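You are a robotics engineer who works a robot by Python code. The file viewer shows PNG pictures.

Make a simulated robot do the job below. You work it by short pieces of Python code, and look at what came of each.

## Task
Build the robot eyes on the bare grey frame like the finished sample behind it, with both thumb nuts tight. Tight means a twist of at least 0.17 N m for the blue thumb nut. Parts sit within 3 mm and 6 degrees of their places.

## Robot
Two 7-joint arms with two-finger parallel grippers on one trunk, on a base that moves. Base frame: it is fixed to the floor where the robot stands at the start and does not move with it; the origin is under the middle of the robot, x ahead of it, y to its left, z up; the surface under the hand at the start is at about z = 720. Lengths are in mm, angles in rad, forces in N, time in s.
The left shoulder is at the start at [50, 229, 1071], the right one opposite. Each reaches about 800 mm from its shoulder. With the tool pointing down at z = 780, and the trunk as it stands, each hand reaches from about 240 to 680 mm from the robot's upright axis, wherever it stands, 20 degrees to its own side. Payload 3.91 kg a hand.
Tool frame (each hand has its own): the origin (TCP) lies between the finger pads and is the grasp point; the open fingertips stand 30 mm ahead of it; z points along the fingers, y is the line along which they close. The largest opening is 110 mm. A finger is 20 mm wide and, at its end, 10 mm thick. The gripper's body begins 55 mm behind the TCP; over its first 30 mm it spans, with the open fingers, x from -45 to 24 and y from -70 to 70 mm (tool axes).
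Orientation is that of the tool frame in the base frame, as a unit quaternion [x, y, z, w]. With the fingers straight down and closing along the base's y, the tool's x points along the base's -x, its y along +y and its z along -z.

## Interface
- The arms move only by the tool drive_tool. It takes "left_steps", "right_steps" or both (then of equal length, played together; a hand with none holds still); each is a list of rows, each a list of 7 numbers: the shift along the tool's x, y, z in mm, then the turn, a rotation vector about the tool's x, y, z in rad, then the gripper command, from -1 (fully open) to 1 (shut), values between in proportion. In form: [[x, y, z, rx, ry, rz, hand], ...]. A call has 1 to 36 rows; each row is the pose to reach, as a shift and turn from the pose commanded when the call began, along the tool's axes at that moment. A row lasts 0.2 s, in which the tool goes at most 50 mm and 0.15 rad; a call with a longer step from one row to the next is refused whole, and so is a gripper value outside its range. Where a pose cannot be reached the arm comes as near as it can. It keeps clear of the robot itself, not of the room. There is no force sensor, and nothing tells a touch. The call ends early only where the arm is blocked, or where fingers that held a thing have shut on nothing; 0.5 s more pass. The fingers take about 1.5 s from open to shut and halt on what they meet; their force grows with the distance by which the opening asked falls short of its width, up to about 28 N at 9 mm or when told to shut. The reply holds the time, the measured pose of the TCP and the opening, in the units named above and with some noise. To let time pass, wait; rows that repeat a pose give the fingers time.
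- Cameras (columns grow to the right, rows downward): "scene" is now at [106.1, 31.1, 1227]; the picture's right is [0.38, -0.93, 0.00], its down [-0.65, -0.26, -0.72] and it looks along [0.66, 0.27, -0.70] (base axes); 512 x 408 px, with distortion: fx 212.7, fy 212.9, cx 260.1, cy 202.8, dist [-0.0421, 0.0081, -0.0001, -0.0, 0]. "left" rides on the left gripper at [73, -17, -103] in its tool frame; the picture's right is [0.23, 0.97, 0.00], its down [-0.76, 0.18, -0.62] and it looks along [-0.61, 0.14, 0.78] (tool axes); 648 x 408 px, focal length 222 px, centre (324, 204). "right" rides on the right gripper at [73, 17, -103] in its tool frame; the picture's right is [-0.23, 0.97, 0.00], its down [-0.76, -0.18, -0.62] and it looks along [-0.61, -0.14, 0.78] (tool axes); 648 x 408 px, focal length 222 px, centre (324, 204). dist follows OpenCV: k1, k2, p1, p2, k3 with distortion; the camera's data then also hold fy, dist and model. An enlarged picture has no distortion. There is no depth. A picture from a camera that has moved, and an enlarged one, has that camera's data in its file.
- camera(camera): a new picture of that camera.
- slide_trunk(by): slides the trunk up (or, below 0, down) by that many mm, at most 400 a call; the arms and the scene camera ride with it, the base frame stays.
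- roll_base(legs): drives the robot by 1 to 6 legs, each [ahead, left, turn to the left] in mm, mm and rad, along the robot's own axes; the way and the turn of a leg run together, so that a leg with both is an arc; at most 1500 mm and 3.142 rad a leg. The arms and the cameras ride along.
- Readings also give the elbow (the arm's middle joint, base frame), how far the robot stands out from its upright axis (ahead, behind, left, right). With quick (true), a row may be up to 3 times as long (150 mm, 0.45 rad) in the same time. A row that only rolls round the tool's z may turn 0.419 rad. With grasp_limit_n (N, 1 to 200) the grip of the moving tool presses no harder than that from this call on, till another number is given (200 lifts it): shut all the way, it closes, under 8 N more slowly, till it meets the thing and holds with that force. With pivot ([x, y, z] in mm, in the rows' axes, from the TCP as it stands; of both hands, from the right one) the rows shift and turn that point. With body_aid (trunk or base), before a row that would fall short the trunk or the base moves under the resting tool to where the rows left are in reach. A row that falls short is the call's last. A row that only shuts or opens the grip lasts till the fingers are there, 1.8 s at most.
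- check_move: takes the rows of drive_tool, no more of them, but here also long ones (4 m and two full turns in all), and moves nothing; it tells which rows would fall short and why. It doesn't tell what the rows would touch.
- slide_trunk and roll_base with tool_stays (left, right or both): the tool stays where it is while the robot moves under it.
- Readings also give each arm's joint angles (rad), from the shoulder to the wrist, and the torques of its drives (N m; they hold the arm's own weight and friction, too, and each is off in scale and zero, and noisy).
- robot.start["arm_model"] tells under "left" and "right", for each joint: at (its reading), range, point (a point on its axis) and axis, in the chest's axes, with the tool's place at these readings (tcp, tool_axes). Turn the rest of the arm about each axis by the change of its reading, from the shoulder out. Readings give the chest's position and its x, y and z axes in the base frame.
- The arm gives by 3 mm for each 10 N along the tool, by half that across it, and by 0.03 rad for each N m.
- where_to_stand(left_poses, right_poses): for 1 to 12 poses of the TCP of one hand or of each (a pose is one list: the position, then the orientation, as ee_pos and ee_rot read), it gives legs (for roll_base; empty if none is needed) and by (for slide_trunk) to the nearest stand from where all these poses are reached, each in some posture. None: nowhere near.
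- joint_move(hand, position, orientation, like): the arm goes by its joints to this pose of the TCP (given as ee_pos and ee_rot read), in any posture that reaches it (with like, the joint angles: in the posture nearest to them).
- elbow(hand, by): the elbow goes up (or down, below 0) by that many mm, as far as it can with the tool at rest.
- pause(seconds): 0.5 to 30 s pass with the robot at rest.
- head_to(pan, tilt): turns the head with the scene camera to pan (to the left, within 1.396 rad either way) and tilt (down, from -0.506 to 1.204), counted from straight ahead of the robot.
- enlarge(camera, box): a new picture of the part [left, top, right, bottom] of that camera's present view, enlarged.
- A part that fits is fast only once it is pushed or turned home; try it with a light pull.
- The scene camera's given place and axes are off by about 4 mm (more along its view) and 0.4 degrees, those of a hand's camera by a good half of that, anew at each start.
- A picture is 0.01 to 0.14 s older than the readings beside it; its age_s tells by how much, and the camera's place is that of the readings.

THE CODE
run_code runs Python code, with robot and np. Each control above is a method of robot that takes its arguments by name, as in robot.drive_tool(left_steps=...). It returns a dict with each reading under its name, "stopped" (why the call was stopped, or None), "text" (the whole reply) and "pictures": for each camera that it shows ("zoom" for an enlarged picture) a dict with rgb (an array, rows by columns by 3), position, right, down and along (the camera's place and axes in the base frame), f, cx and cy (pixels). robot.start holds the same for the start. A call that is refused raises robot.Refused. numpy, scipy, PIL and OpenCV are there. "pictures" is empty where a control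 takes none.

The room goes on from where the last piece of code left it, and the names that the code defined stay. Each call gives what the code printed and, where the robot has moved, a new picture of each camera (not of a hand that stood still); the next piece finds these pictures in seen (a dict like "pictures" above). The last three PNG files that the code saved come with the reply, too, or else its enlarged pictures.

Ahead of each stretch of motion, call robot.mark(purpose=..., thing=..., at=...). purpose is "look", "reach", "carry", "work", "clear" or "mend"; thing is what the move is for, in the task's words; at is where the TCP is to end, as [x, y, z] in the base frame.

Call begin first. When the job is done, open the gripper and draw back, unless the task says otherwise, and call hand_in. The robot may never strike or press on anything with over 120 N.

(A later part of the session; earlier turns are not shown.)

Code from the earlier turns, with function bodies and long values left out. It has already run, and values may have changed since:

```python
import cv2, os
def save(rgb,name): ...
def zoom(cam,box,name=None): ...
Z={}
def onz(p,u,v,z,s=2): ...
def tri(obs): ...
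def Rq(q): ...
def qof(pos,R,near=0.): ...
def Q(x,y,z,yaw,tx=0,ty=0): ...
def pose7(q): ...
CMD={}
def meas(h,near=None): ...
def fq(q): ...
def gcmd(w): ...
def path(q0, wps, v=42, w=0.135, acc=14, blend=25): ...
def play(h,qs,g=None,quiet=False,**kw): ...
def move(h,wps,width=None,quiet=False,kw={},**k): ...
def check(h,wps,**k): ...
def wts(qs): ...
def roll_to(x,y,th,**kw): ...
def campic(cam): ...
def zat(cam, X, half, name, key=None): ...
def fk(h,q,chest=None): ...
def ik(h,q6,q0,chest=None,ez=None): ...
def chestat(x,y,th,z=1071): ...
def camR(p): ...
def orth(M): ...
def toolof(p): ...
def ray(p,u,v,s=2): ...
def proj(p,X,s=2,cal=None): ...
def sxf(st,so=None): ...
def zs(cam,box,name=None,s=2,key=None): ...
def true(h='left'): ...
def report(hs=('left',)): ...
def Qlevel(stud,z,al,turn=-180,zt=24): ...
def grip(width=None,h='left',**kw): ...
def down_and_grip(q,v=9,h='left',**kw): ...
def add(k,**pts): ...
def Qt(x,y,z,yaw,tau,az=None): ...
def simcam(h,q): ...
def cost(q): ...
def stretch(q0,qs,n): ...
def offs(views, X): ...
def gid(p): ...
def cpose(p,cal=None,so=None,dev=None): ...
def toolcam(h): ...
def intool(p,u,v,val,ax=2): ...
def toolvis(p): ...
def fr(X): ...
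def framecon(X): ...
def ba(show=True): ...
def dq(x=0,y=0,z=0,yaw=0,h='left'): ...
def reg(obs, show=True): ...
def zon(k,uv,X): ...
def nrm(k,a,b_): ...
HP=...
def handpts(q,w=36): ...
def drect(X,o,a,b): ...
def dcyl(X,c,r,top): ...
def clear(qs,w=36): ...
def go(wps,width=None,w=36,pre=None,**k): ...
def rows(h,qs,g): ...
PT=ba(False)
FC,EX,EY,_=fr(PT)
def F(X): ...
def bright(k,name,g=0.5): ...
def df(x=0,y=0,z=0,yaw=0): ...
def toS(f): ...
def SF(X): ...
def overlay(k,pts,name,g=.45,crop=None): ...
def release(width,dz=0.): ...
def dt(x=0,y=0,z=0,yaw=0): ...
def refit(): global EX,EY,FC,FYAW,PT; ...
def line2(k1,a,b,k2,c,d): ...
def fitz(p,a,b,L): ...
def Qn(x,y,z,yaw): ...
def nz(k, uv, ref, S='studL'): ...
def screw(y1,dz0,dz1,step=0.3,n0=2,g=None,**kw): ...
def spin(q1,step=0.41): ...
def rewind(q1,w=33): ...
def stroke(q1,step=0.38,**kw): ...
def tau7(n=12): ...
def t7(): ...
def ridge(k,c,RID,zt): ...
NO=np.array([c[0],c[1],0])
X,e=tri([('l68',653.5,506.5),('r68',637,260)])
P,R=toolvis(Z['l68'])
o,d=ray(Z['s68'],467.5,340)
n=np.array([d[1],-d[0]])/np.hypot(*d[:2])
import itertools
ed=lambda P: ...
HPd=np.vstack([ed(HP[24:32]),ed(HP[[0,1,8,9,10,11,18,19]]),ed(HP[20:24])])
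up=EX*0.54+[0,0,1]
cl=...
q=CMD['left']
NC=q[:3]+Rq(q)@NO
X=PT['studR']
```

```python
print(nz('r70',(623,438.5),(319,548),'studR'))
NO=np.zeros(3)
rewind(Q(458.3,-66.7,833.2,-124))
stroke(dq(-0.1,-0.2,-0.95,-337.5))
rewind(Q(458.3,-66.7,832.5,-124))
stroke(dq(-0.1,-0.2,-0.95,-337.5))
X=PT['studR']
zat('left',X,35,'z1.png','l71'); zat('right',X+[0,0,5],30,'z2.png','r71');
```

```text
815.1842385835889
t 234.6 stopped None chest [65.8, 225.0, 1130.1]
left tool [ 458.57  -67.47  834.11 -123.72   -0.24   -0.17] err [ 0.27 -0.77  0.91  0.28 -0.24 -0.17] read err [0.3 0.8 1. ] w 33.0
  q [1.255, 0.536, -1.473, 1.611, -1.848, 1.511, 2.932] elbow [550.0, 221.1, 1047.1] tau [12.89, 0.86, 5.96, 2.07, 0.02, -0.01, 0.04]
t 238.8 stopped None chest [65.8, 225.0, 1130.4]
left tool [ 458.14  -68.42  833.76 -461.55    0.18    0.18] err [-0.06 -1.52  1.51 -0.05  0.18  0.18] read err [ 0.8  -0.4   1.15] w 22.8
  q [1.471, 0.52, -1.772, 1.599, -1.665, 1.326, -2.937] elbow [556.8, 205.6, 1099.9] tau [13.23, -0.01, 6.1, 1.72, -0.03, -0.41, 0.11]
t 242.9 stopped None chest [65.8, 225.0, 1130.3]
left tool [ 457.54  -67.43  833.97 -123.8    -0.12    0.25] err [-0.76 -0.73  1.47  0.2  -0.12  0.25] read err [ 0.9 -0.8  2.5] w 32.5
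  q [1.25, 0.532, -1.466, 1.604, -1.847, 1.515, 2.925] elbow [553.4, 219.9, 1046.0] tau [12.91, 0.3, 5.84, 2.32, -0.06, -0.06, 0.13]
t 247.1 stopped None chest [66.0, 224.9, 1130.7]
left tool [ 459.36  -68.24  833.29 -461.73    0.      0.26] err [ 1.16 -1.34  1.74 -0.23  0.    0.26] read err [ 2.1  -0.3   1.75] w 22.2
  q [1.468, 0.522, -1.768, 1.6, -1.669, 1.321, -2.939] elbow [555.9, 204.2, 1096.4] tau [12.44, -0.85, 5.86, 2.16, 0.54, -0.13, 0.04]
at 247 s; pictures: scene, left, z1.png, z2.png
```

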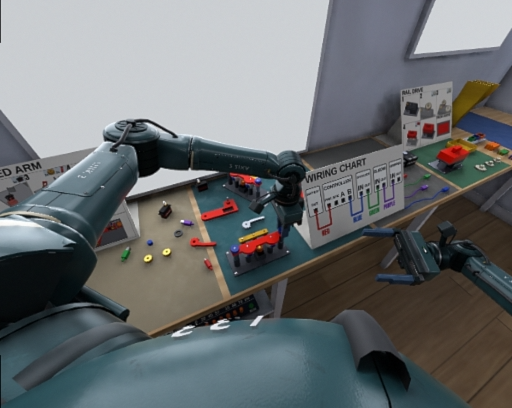

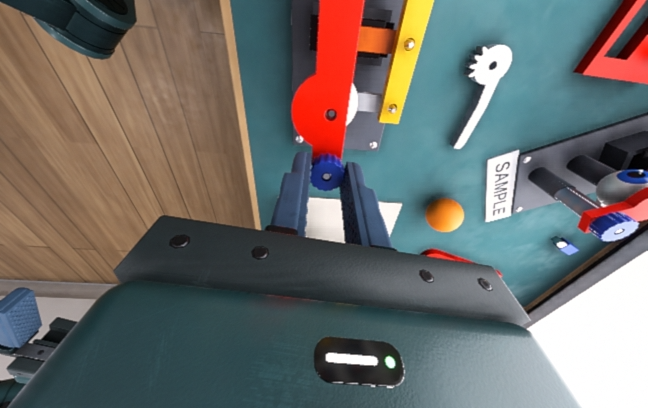

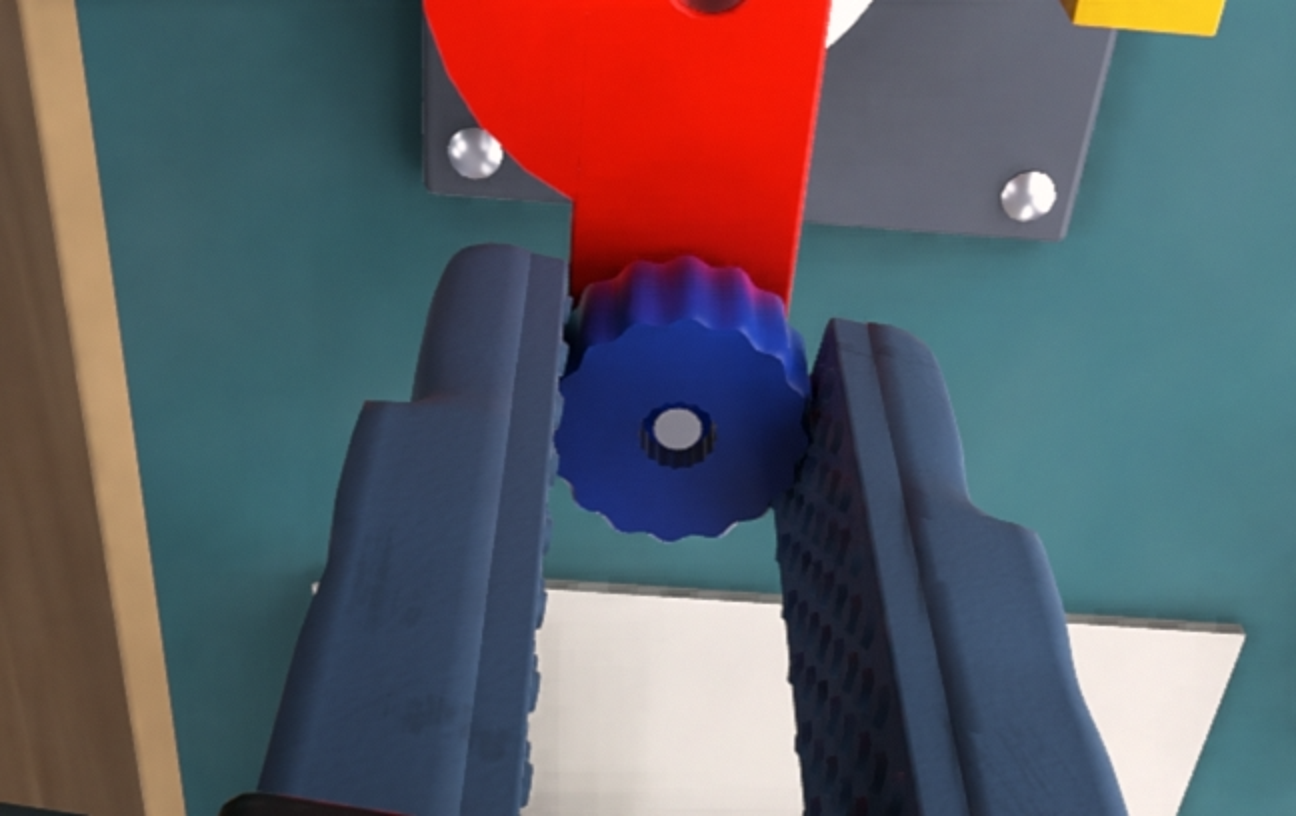

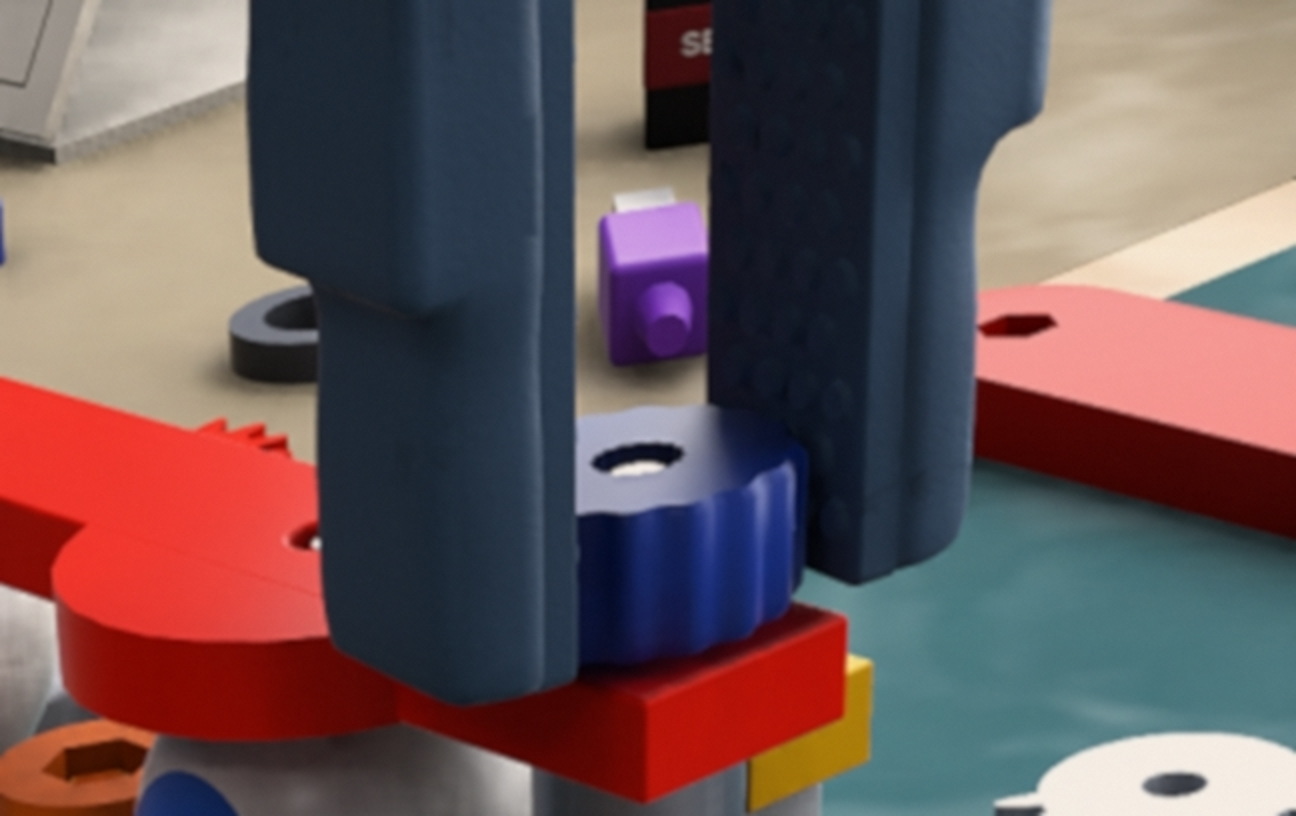

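```python
print(nz('r71',(638,459),(335,542.5),'studR'))
rewind(Q(458.3,-66.5,832.5,-124))
stroke(dq(-0.3,0,-0.9,-337.5))
X=PT['studR']; zat('right',X+[0,0,5],30,'z3.png','r72a')
if t7()>-0.03:
    rewind(Q(458.1,-66.5,832.0,-236.5))
    stroke(dq(0,0,-0.3,-101.25),step=0.3)
    for i in range(5):
        if t7()<-0.15: break
        play('left',spin(dq(0,0,-0.06,-20),0.2))
zat('left',X,35,'z1.png','l72'); zat('right',X+[0,0,5],30,'z2.png','r72');
```

```text
813.2379540311855
t 251.2 stopped None chest [65.8, 224.9, 1130.7]
left tool [ 458.59  -67.44  833.83 -123.82   -0.19   -0.02] err [ 0.29 -0.94  1.33  0.18 -0.19 -0.02] read err [ 1.9 -0.4  1. ] w 33.4
  q [1.258, 0.534, -1.482, 1.604, -1.843, 1.504, 2.927] elbow [552.8, 220.3, 1047.5] tau [12.32, 0.39, 5.56, 1.7, -0.08, -0.02, 0.07]
t 255.7 stopped None chest [66.0, 225.1, 1130.0]
left tool [ 459.77  -67.54  833.08 -461.87    0.4     0.15] err [ 1.77 -1.04  1.48 -0.37  0.4   0.15] read err [1.9 0.6 0.8] w 22.6
  q [1.471, 0.52, -1.773, 1.599, -1.663, 1.325, -2.941] elbow [557.9, 206.3, 1098.2] tau [13.95, -1.18, 7.48, 1.19, 0.15, -0.64, 0.05]
t 258.8 stopped None chest [65.8, 224.9, 1130.4]
left tool [ 457.31  -67.24  832.3  -236.29   -0.12   -0.21] err [-0.79 -0.74  0.3   0.21 -0.12 -0.21] read err [-0.1 -1.1  1.4] w 32.6
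  q [1.353, 0.531, -1.611, 1.6, -1.766, 1.428, 0.984] elbow [554.8, 212.2, 1068.7] tau [12.26, 0.88, 6.2, 2.02, -0.15, -0.09, 0.14]
t 261.0 stopped None chest [65.8, 224.9, 1129.7]
left tool [ 458.84  -65.86  833.01 -337.55   -0.28    0.26] err [ 0.74  0.64  1.31  0.2  -0.28  0.26] read err [ 2.  -0.7  1.6] w 21.8
  q [1.419, 0.531, -1.7, 1.602, -1.707, 1.367, -0.777] elbow [557.8, 213.5, 1083.7] tau [13.2, -0.09, 6.02, 1.32, 0.24, 0.05, 0.03]
t 262.5 stopped None chest [66.0, 224.8, 1129.7]
left tool [ 458.29  -66.83  832.28 -357.59   -0.17    0.12] err [ 0.19 -0.33  0.64  0.16 -0.17  0.12] read err [ 2.1  -0.6   1.66] w 21.4
  q [1.426, 0.531, -1.709, 1.604, -1.705, 1.361, -1.122] elbow [559.8, 211.1, 1088.0] tau [15.23, 0.91, 7.16, 1.74, -0.05, 0.12, 0.02]
t 263.5 stopped None chest [66.2, 224.7, 1129.8]
left tool [ 459.68  -66.34  832.91 -377.21    0.03    0.22] err [1.58 0.16 1.33 0.54 0.03 0.22] read err [ 1.3  -1.1   1.62] w 22.1
  q [1.433, 0.529, -1.717, 1.602, -1.696, 1.358, -1.468] elbow [559.2, 210.8, 1090.2] tau [14.88, 0.26, 6.86, 2.69, 0.27, -0.08, -0.27]
at 263 s; pictures: scene, left, z3.png, z1.png, z2.png
```

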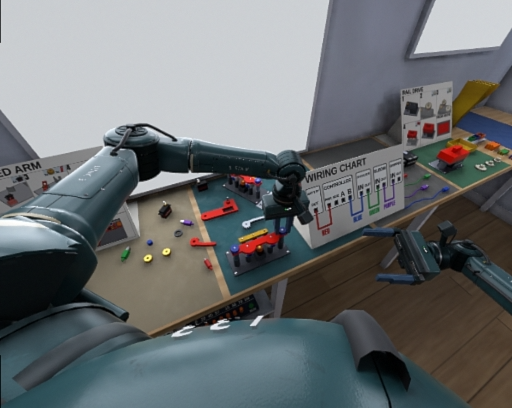

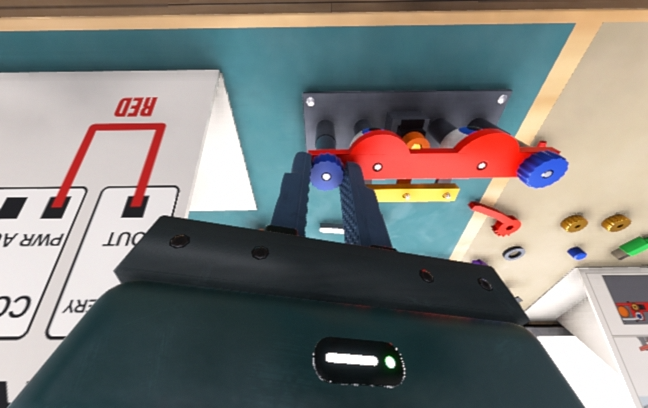

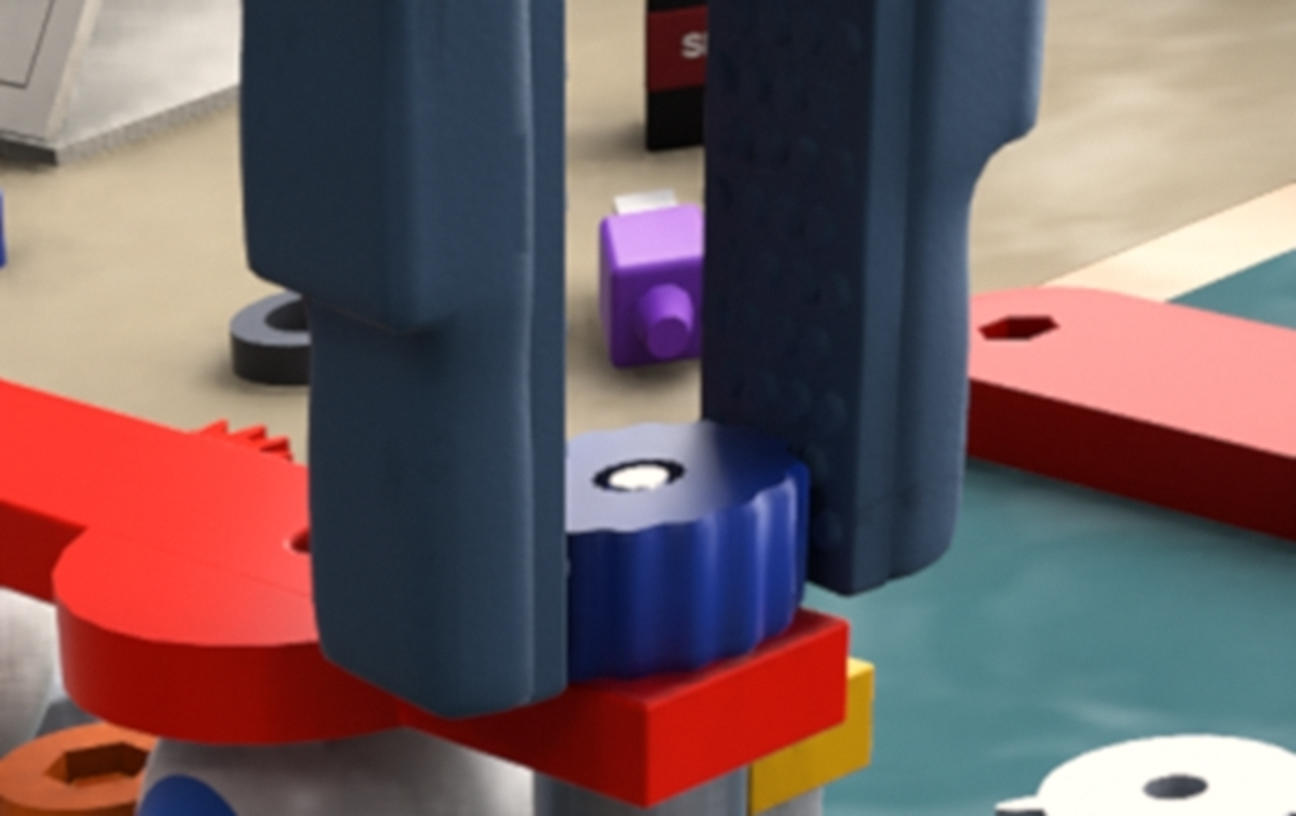

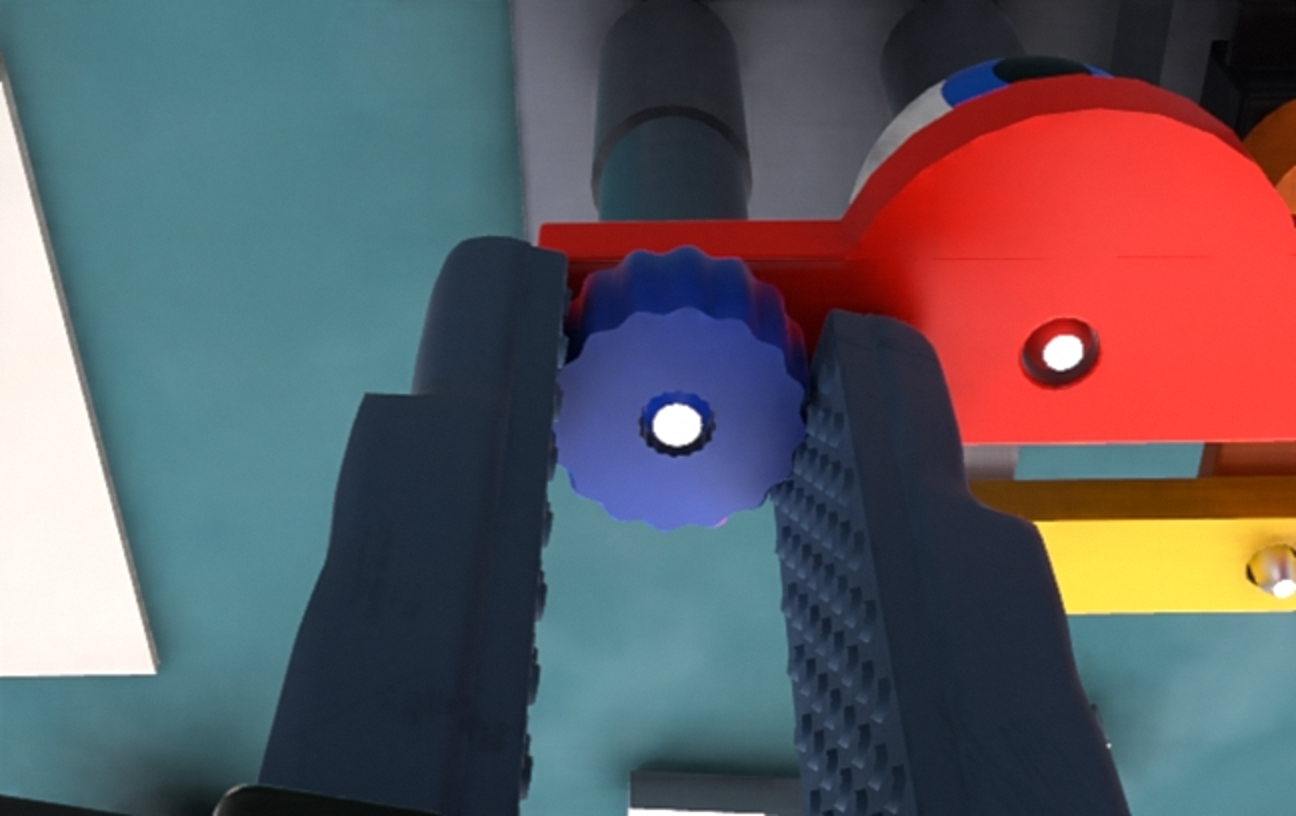

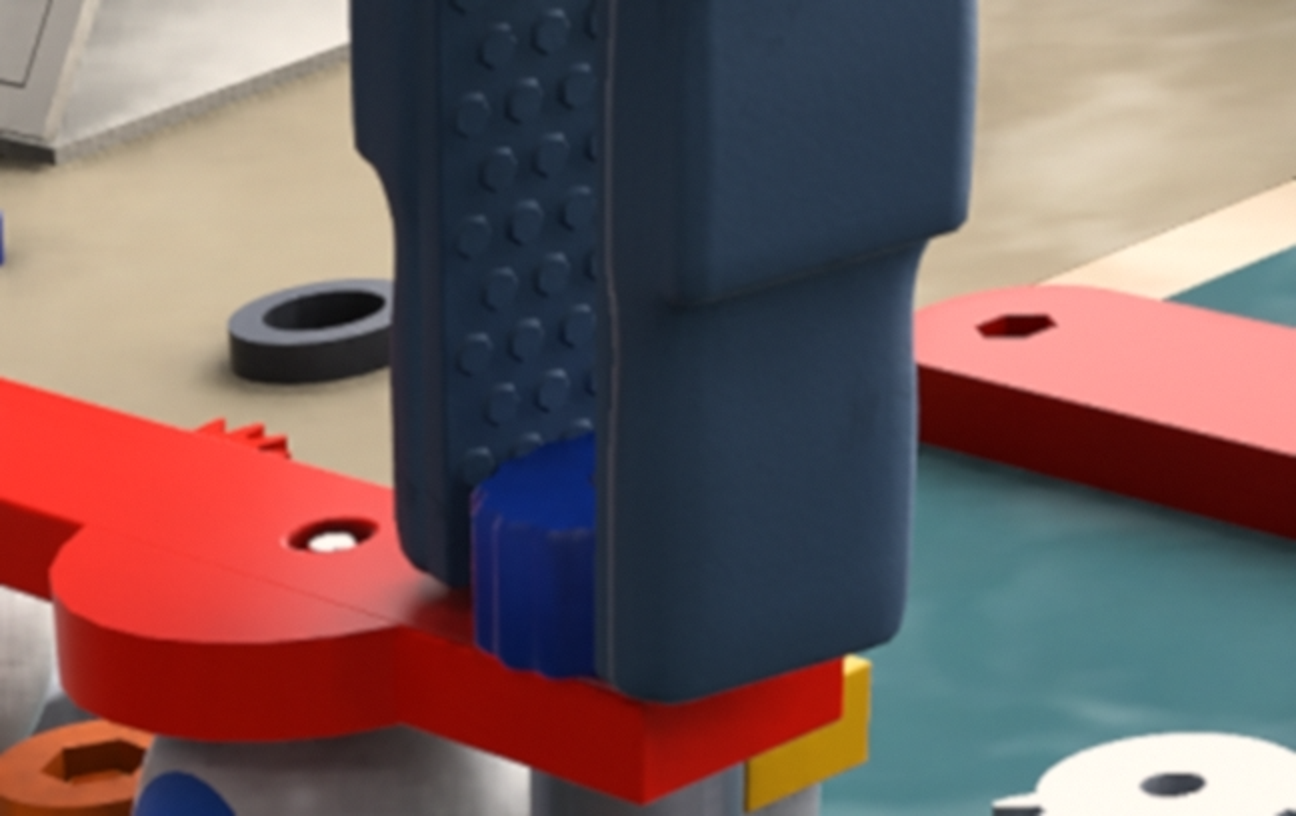

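```python
ridge('l72',(677.5,424),[(639,311),(690,307),(741,321),(783,350),(717,527),(667,531),(618,520),(579,494)],20.8)
play('left',spin(dq(0,0,0,-11),0.2))
zat('left',X,35,'z1.png','l73'); zat('left',PT['studL'],30,'z2.png','l73L');
```

```text
l72 centre [ 0.35 -0.05 20.8 ] r 11.43 phase 14.4
t 264.3 stopped None chest [65.9, 224.9, 1129.8]
left tool [ 459.17  -66.47  834.76 -388.33    0.06    0.25] err [1.07 0.03 3.18 0.42 0.06 0.25] read err [ 1.   -1.    1.92] w 22.8
  q [1.436, 0.527, -1.721, 1.6, -1.691, 1.356, -1.663] elbow [554.9, 210.5, 1089.5] tau [14.49, 0.01, 7.03, 1.29, -0.14, -0.07, -0.21]
at 264 s; pictures: scene, left, z1.png, z2.png
```

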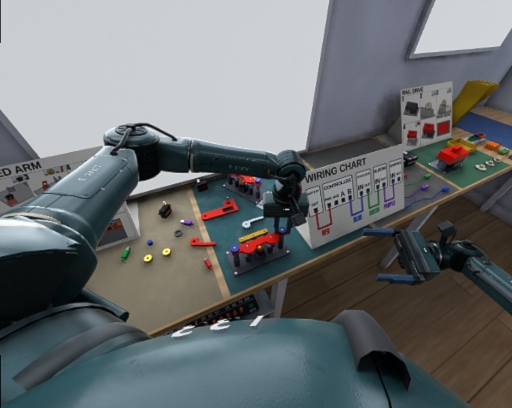

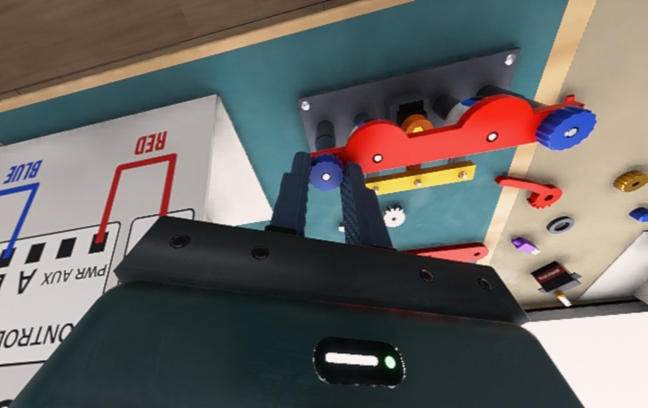

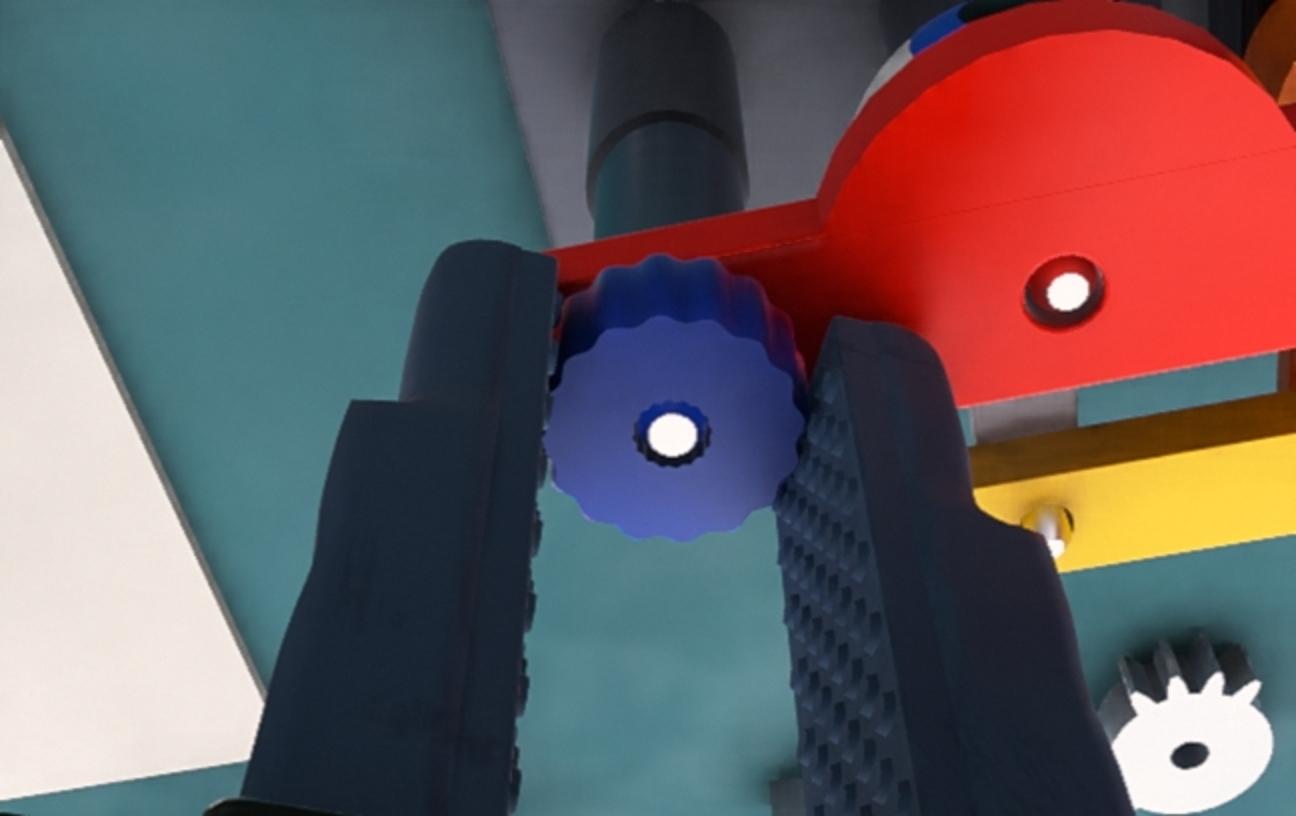

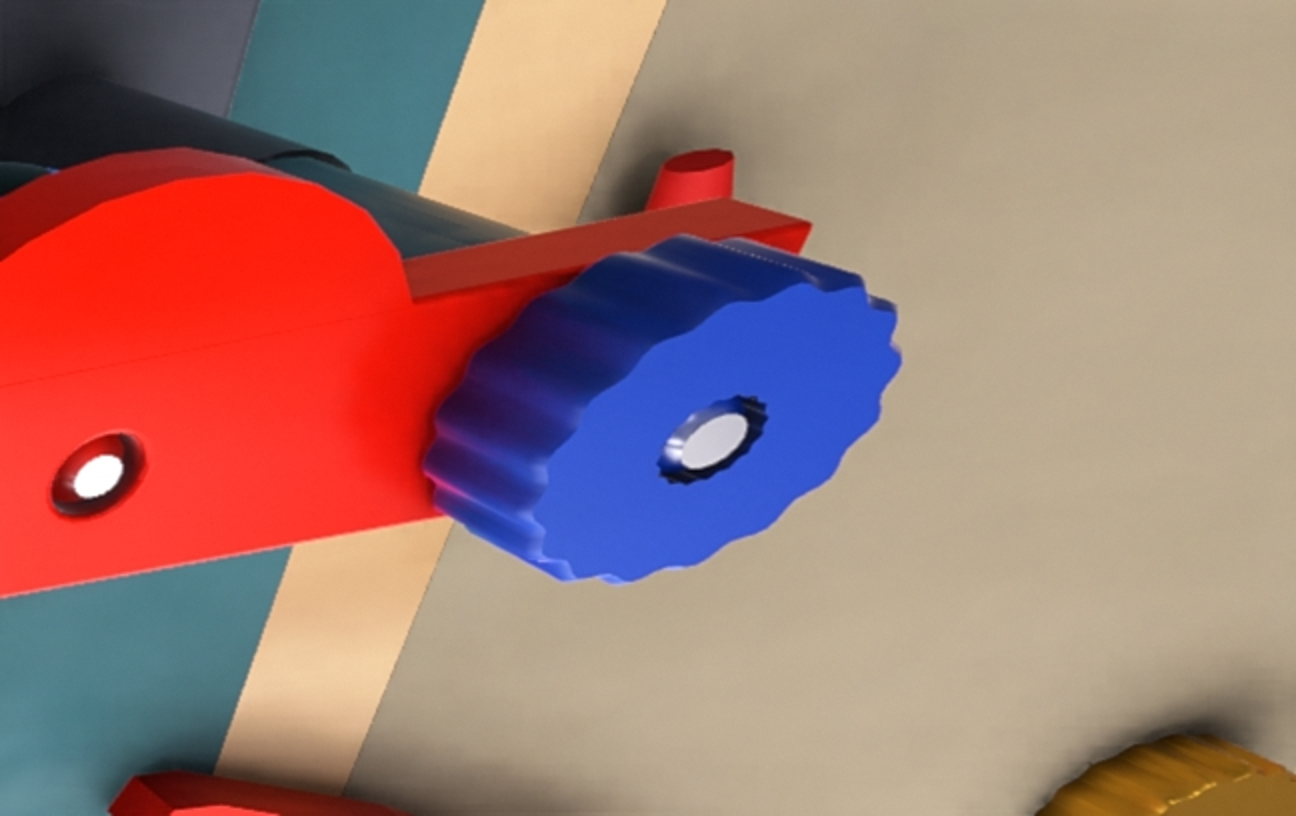

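```python
ridge('l73',(672,433),[(611,328),(660,315),(713,320),(760,343),(733,530),(684,543),(633,537),(588,517)],20.8)
def wphase(k,c,RID,z=812.):
    p=Z[k]; c=onz(p,*c,z); pts=np.array([onz(p,*uv,z) for uv in RID])-c
    a=np.arctan2(pts[:,1],pts[:,0]); m=np.degrees(np.angle(np.exp(16j*a).mean()))/16%22.5; print(k,c,np.round(np.degrees(a)%22.5,1),'phase %.1f'%m)
wphase('l66a',(659.5,416),[(586,319),(633,301),(686,300),(735,318),(732,505),(687,521),(636,521),(589,505)])
wphase('l73L',(713,440),[(860,287),(894,314),(901,361),(881,419),(836,476),(768,530),(694,566),(623,584),(546,466),(587,403),(655,345),(731,303),(802,284)])
wphase('l72',(677.5,424),[(639,311),(690,307),(741,321),(783,350),(717,527),(667,531),(618,520),(579,494)])
wphase('l73',(672,433),[(611,328),(660,315),(713,320),(760,343),(733,530),(684,543),(633,537),(588,517)])
wphase('l64',(666,430),[(602,329),(649,314),(701,316),(749,338),(729,522),(681,535),(631,531),(585,512)])
wphase('l65',(659,423),[(590,324),(637,308),(689,307),(738,328),(726,513),(680,529),(629,526),(583,508)])
```

```text
l73 centre [ 0.21 -0.22 20.8 ] r 11.36 phase 4.2
l66a [466.96  76.17 812.  ] [12.3 13.1 13.3 13.4 14.2 14.5 13.5 12.6] phase 13.4
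l73L [468.67  78.65 812.  ] [15.7 16.5 15.9 15.1 15.9 14.7 13.5 11.9 17.2 15.9 14.7 14.4 15. ] phase 15.1
l72 [459.32 -66.28 812.  ] [12.5 13.5 13.2 12.7 14.5 13.9 13.1 13.1] phase 13.3
l73 [459.96 -66.83 812.  ] [11.5 12.6 12.7 12.4 13.4 12.9 12.2 11.7] phase 12.4
l64 [467.47  77.91 812.  ] [5.8 7.1 7.7 7.1 7.7 6.9 5.8 4.5] phase 6.6
l65 [467.68  76.37 812.  ] [11.1 12.2 12.9 12.3 12.8 12.5 11.4 10.3] phase 11.9
at 264 s; pictures: none, as the robot has not moved
```

```python
robot.mark(purpose='clear',thing='blue thumb nut',at=[445,10,940])
release(40)
zat('left',PT['studR'],35,'z3.png','l74a')
go([dq(0,0,45),Q(445,10,940,np.degrees(CMD['left'][3])+10)],width=110,pre=4,w=110,v=[16,36],blend=20)
zat('left',PT['studL'],28,'z1.png','l74L'); zat('left',PT['studR'],28,'z2.png','l74R');
```

```text
clear: poster 391 chart 33 studs 22 jig 455 sample 185 minz 810
8 every row is in reach
t 267.5 stopped None chest [66.5, 226.1, 1132.0]
left tool [ 443.58    9.18  940.74 -378.84   -0.17    0.06] err [-1.42 -0.82  0.74 -0.09 -0.17  0.06] read err [-0.3 -0.4  2.1] w 109.9
  q [1.621, 0.764, -1.632, 1.991, -1.55, 1.531, -1.365] elbow [577.7, 278.2, 1143.4] tau [11.04, -0.11, 6.28, 0.58, 0.1, 0.02, 0.08]
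at 268 s; pictures: scene, left, z3.png, z1.png, z2.png
```

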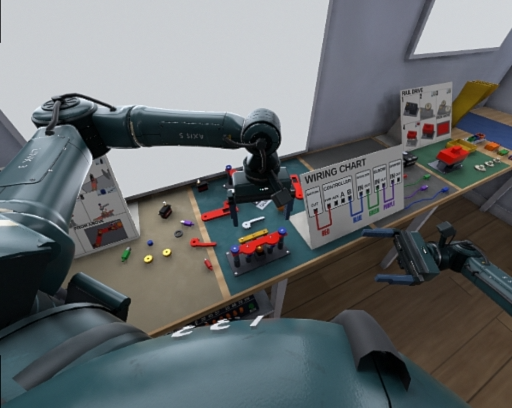

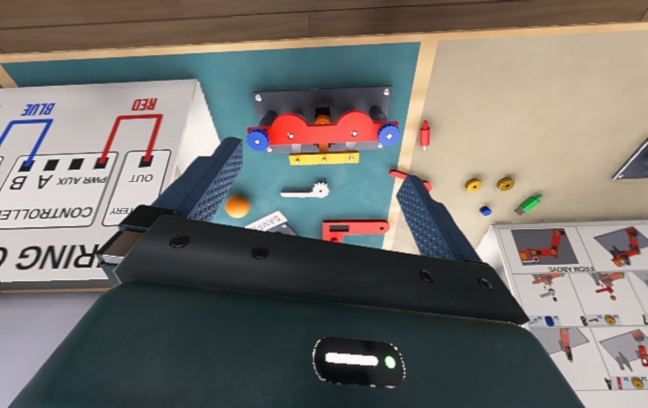

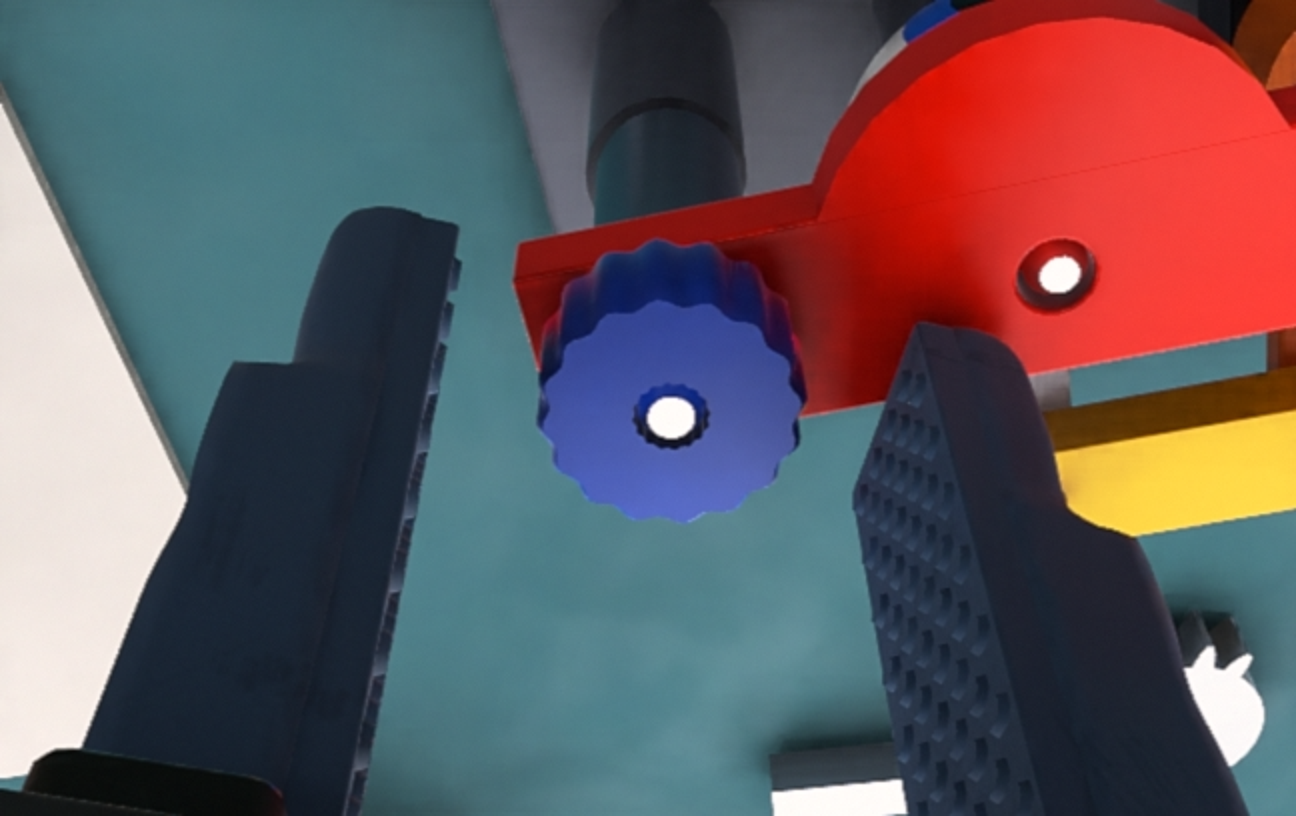

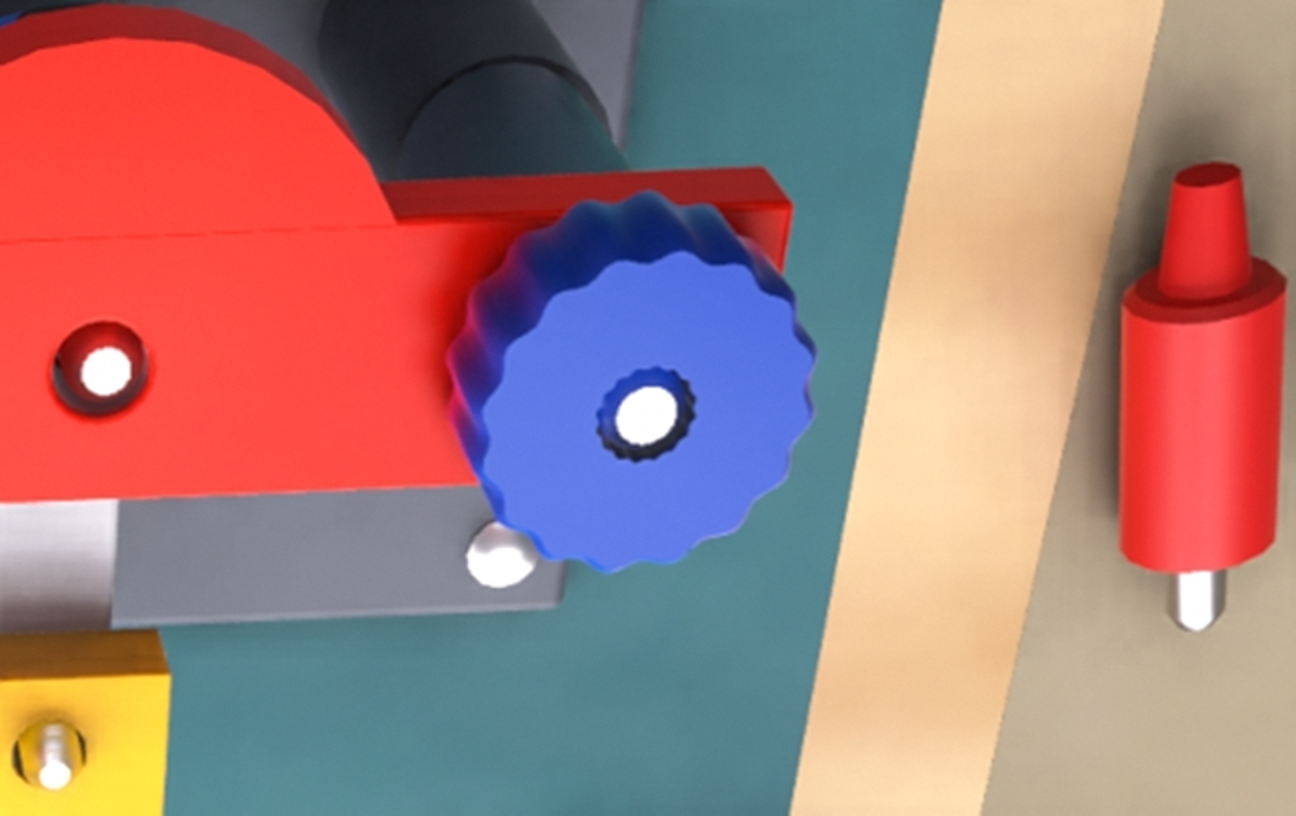

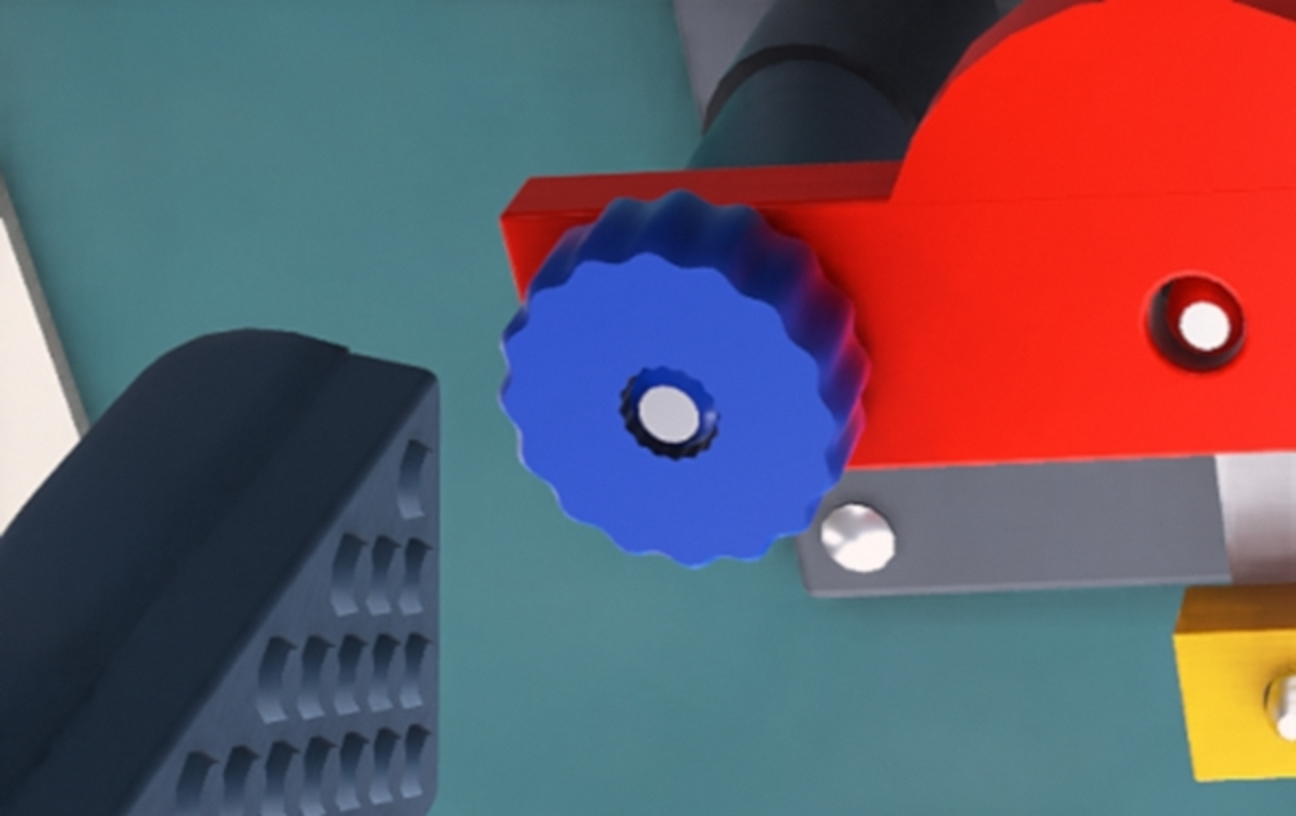

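```python
wphase('l74L',(646,414),[(553,295),(617,261),(686,251),(746,265),(790,302),(812,358),(810,419),(784,480),(738,531),(676,563),(609,572),(549,559),(485,411),(508,347)])
wphase('l74R',(669,413),[(582,262),(647,253),(713,268),(772,305),(816,362),(835,422),(805,530),(756,560),(694,567),(629,552),(569,517),(524,465),(501,405),(533,294)])
wphase('l74a',(671,416),[(606,314),(656,299),(709,304),(756,327),(735,510),(688,522),(637,519),(590,501)])
robot.pause(seconds=5)
a=zat('left',PT['studL'],28,'z1.png','l75L'); b=zat('left',PT['studR'],28,'z2.png','l75R')
def rot_between(k1,k2,c1):
    # ridge phase from the picture, sampled on the nut's rim
    out=[]
    for k in (k1,k2):
        p=Z[k]; c=onz(Z[k1],*c1,812.); im=p['rgb'].astype(np.float32); bl=im[...,2]-0.5*im[...,1]-0.5*im[...,0]
        th=np.linspace(0,2*np.pi,720,endpoint=False); uv=np.array([proj(p,c+11.15*np.array([np.cos(t),np.sin(t),0])) for t in th])/2
        s=cv2.remap(bl,uv[None,:,0].astype(np.float32),uv[None,:,1].astype(np.float32),cv2.INTER_LINEAR)[0]
        out.append(np.degrees(np.angle((s*np.exp(16j*th)).sum()))/16%22.5)
    print(k1,k2,np.round(out,1))
rot_between('l74L','l75L',(646,414)); rot_between('l74R','l75R',(669,413))
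zat('scene',(PT['S_nutN']+PT['S_nutF'])/2-[0,0,25],95,'z1.png','s75s'); zat('scene',np.r_[FC[:2],780],85,'z2.png','s75f');zat('right',np.r_[FC[:2],780],65,'z3.png','r75f');
```

```text
l74L [466.05  76.06 812.  ] [15.1 14.5 13.7 14.2 15.  14.6 15.  14.9 15.2 15.  14.3 14.3 15.6 14.6] phase 14.7
l74R [457.76 -67.2  812.  ] [14.2 13.5 13.7 14.  13.  13.5 14.5 14.9 14.9 14.4 13.8 13.6 13.9 13.9] phase 14.0
l74a [458.22 -66.67 812.  ] [13.4 13.6 13.6 12.8 15.1 15.2 14.  12.9] phase 13.8
l74L l75L [14.7 14.8]
l74R l75R [13.4 13.4]
at 273 s; pictures: scene, z1.png, z2.png, z3.png
```

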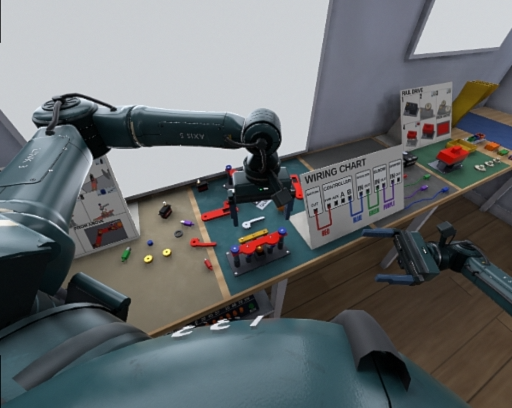

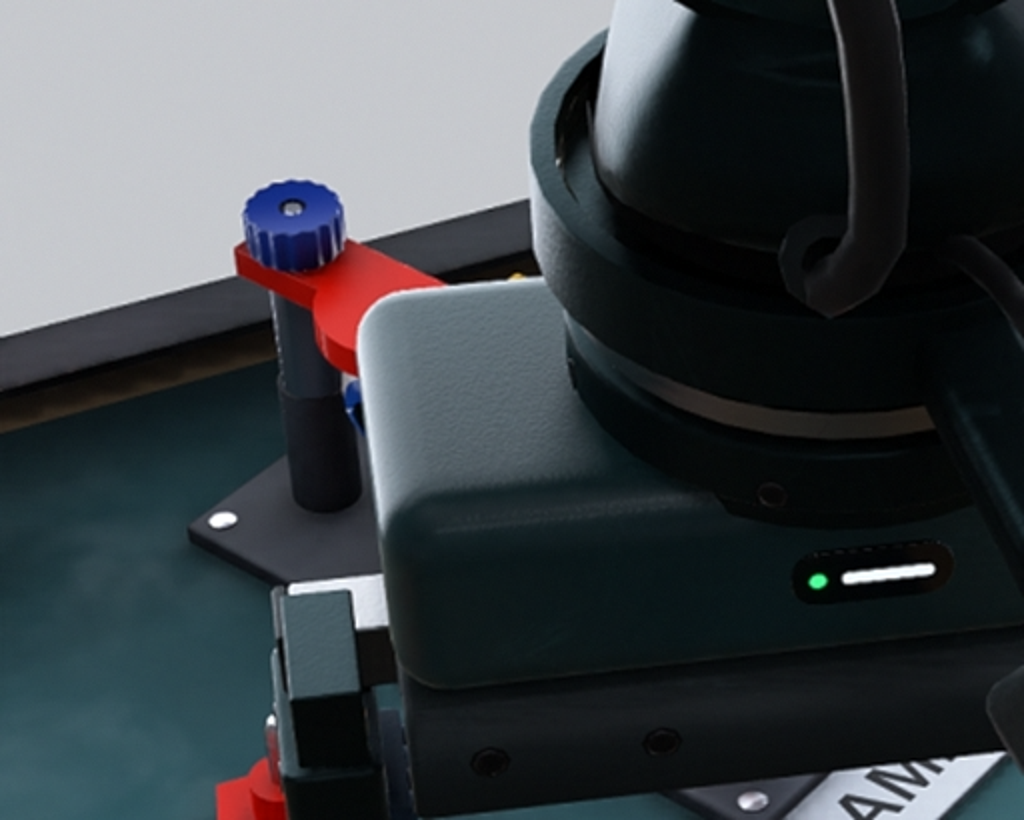

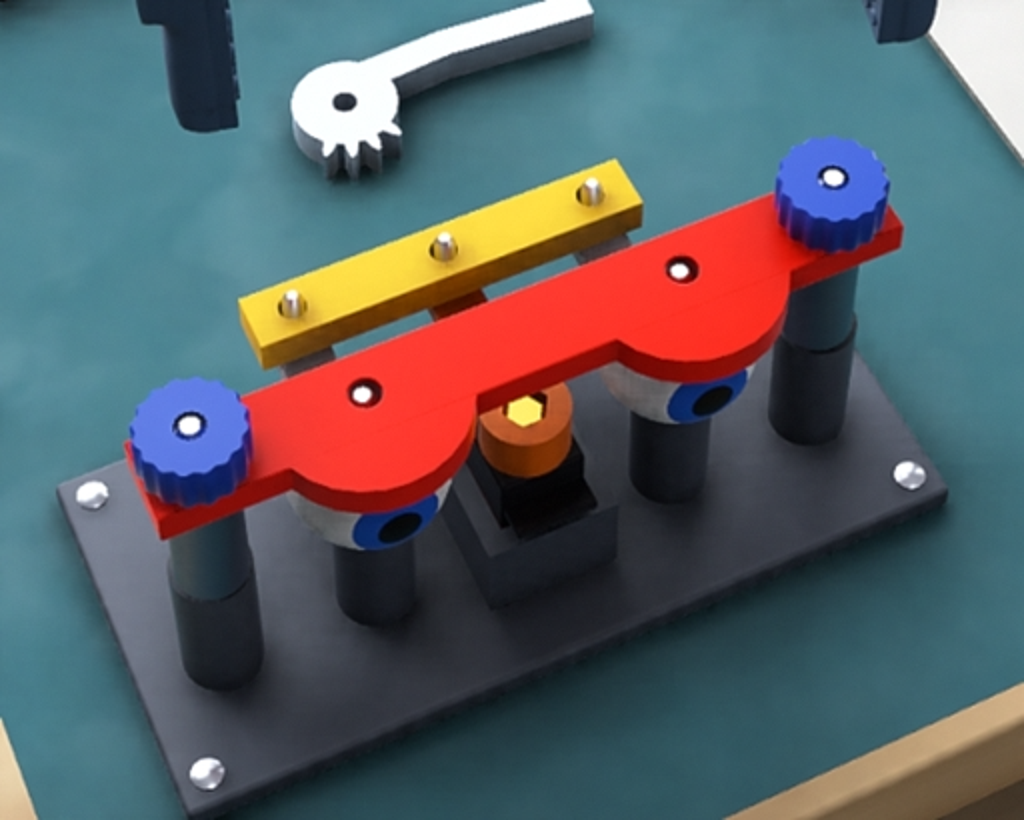

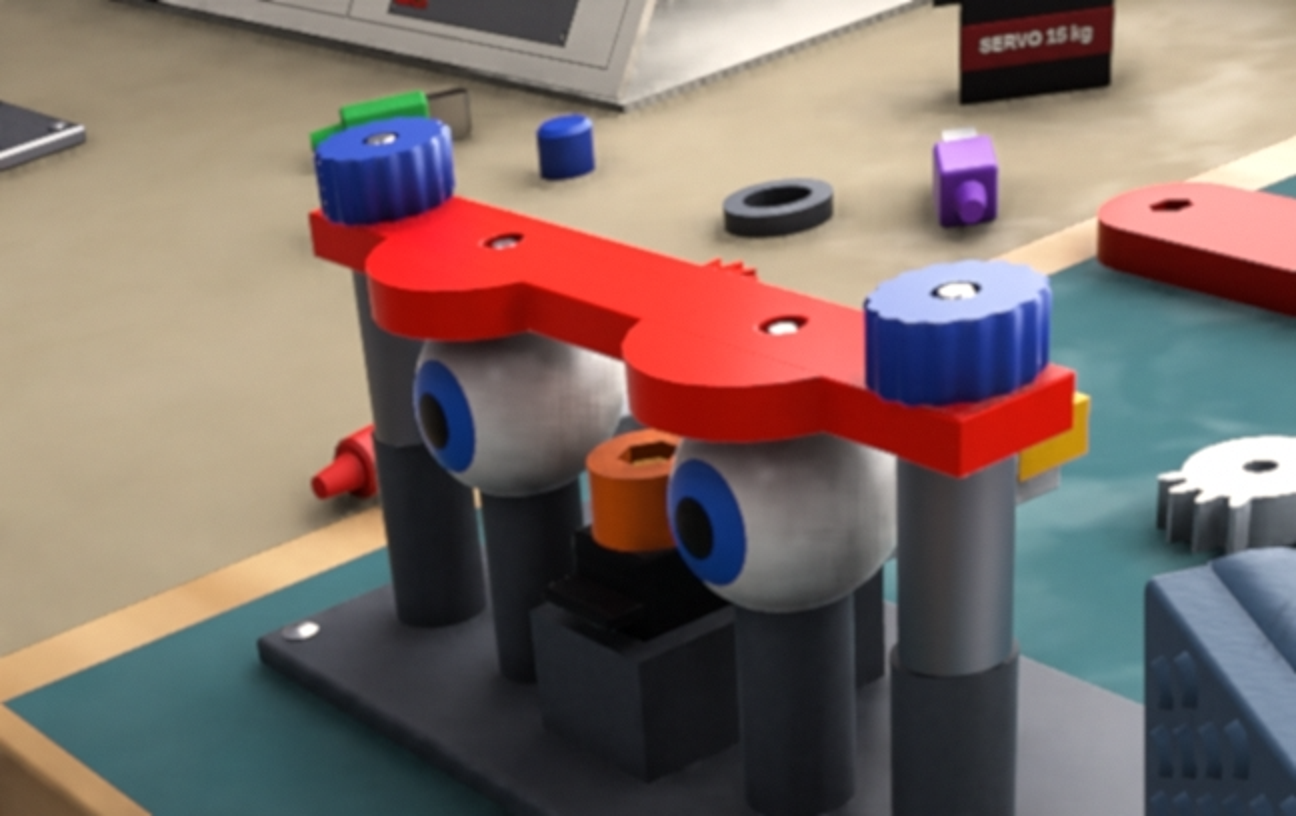

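```python
reg({'s75f':{'studL':(189.5,425),'studR':(833,177),'pinL':(362,394),'pinR':(680,271.5),'scrFL':(92,494),'scrNL':(207,773),'scrNR':(909,475),'wgear':(344.5,101.5)}})
print({k:np.round(F(PT[k]),1) for k in ('lpL','lpM','lpR','hub','hpin')})
for n,uv in (('lpL',(291.5,295)),('lpM',(445,238)),('lpR',(592,183))):
    print(n,F(onz(Z['s75f'],*uv,PT[n][2])))
print('hub',F(onz(Z['s75f'],525,410,PT['hub'][2])))
zs('left',[235,70,415,183],'z1.png',key='l75w'); zs('scene',[90,150,350,357],'z2.png',key='s75w');
```

```text
reg ['s75f'] [ 0.13  0.09 -0.16  0.05  0.04  0.05] res [-0.  -0.1  0.2  0.5  0.1  0.1 -0.7 -0.3  0.3  0.1  0.1 -0.4  0.4 -0.2 -0.2  0.3]
{'lpL': array([ 41.6,  35.6, 781.2]), 'lpM': array([ 42.4,  -0.2, 781.3]), 'lpR': array([ 42.4, -36. , 781.2]), 'hub': array([  0.1,  -0.2, 773.1]), 'hpin': array([ 42.1,  -0.1, 781.3])}
lpL [ 42.13  35.8  781.24]
lpM [ 42.02  -0.43 781.25]
lpR [ 42.06 -36.4  781.21]
hub [ -0.91   0.17 773.1 ]
at 273 s; pictures: z1.png, z2.png
```

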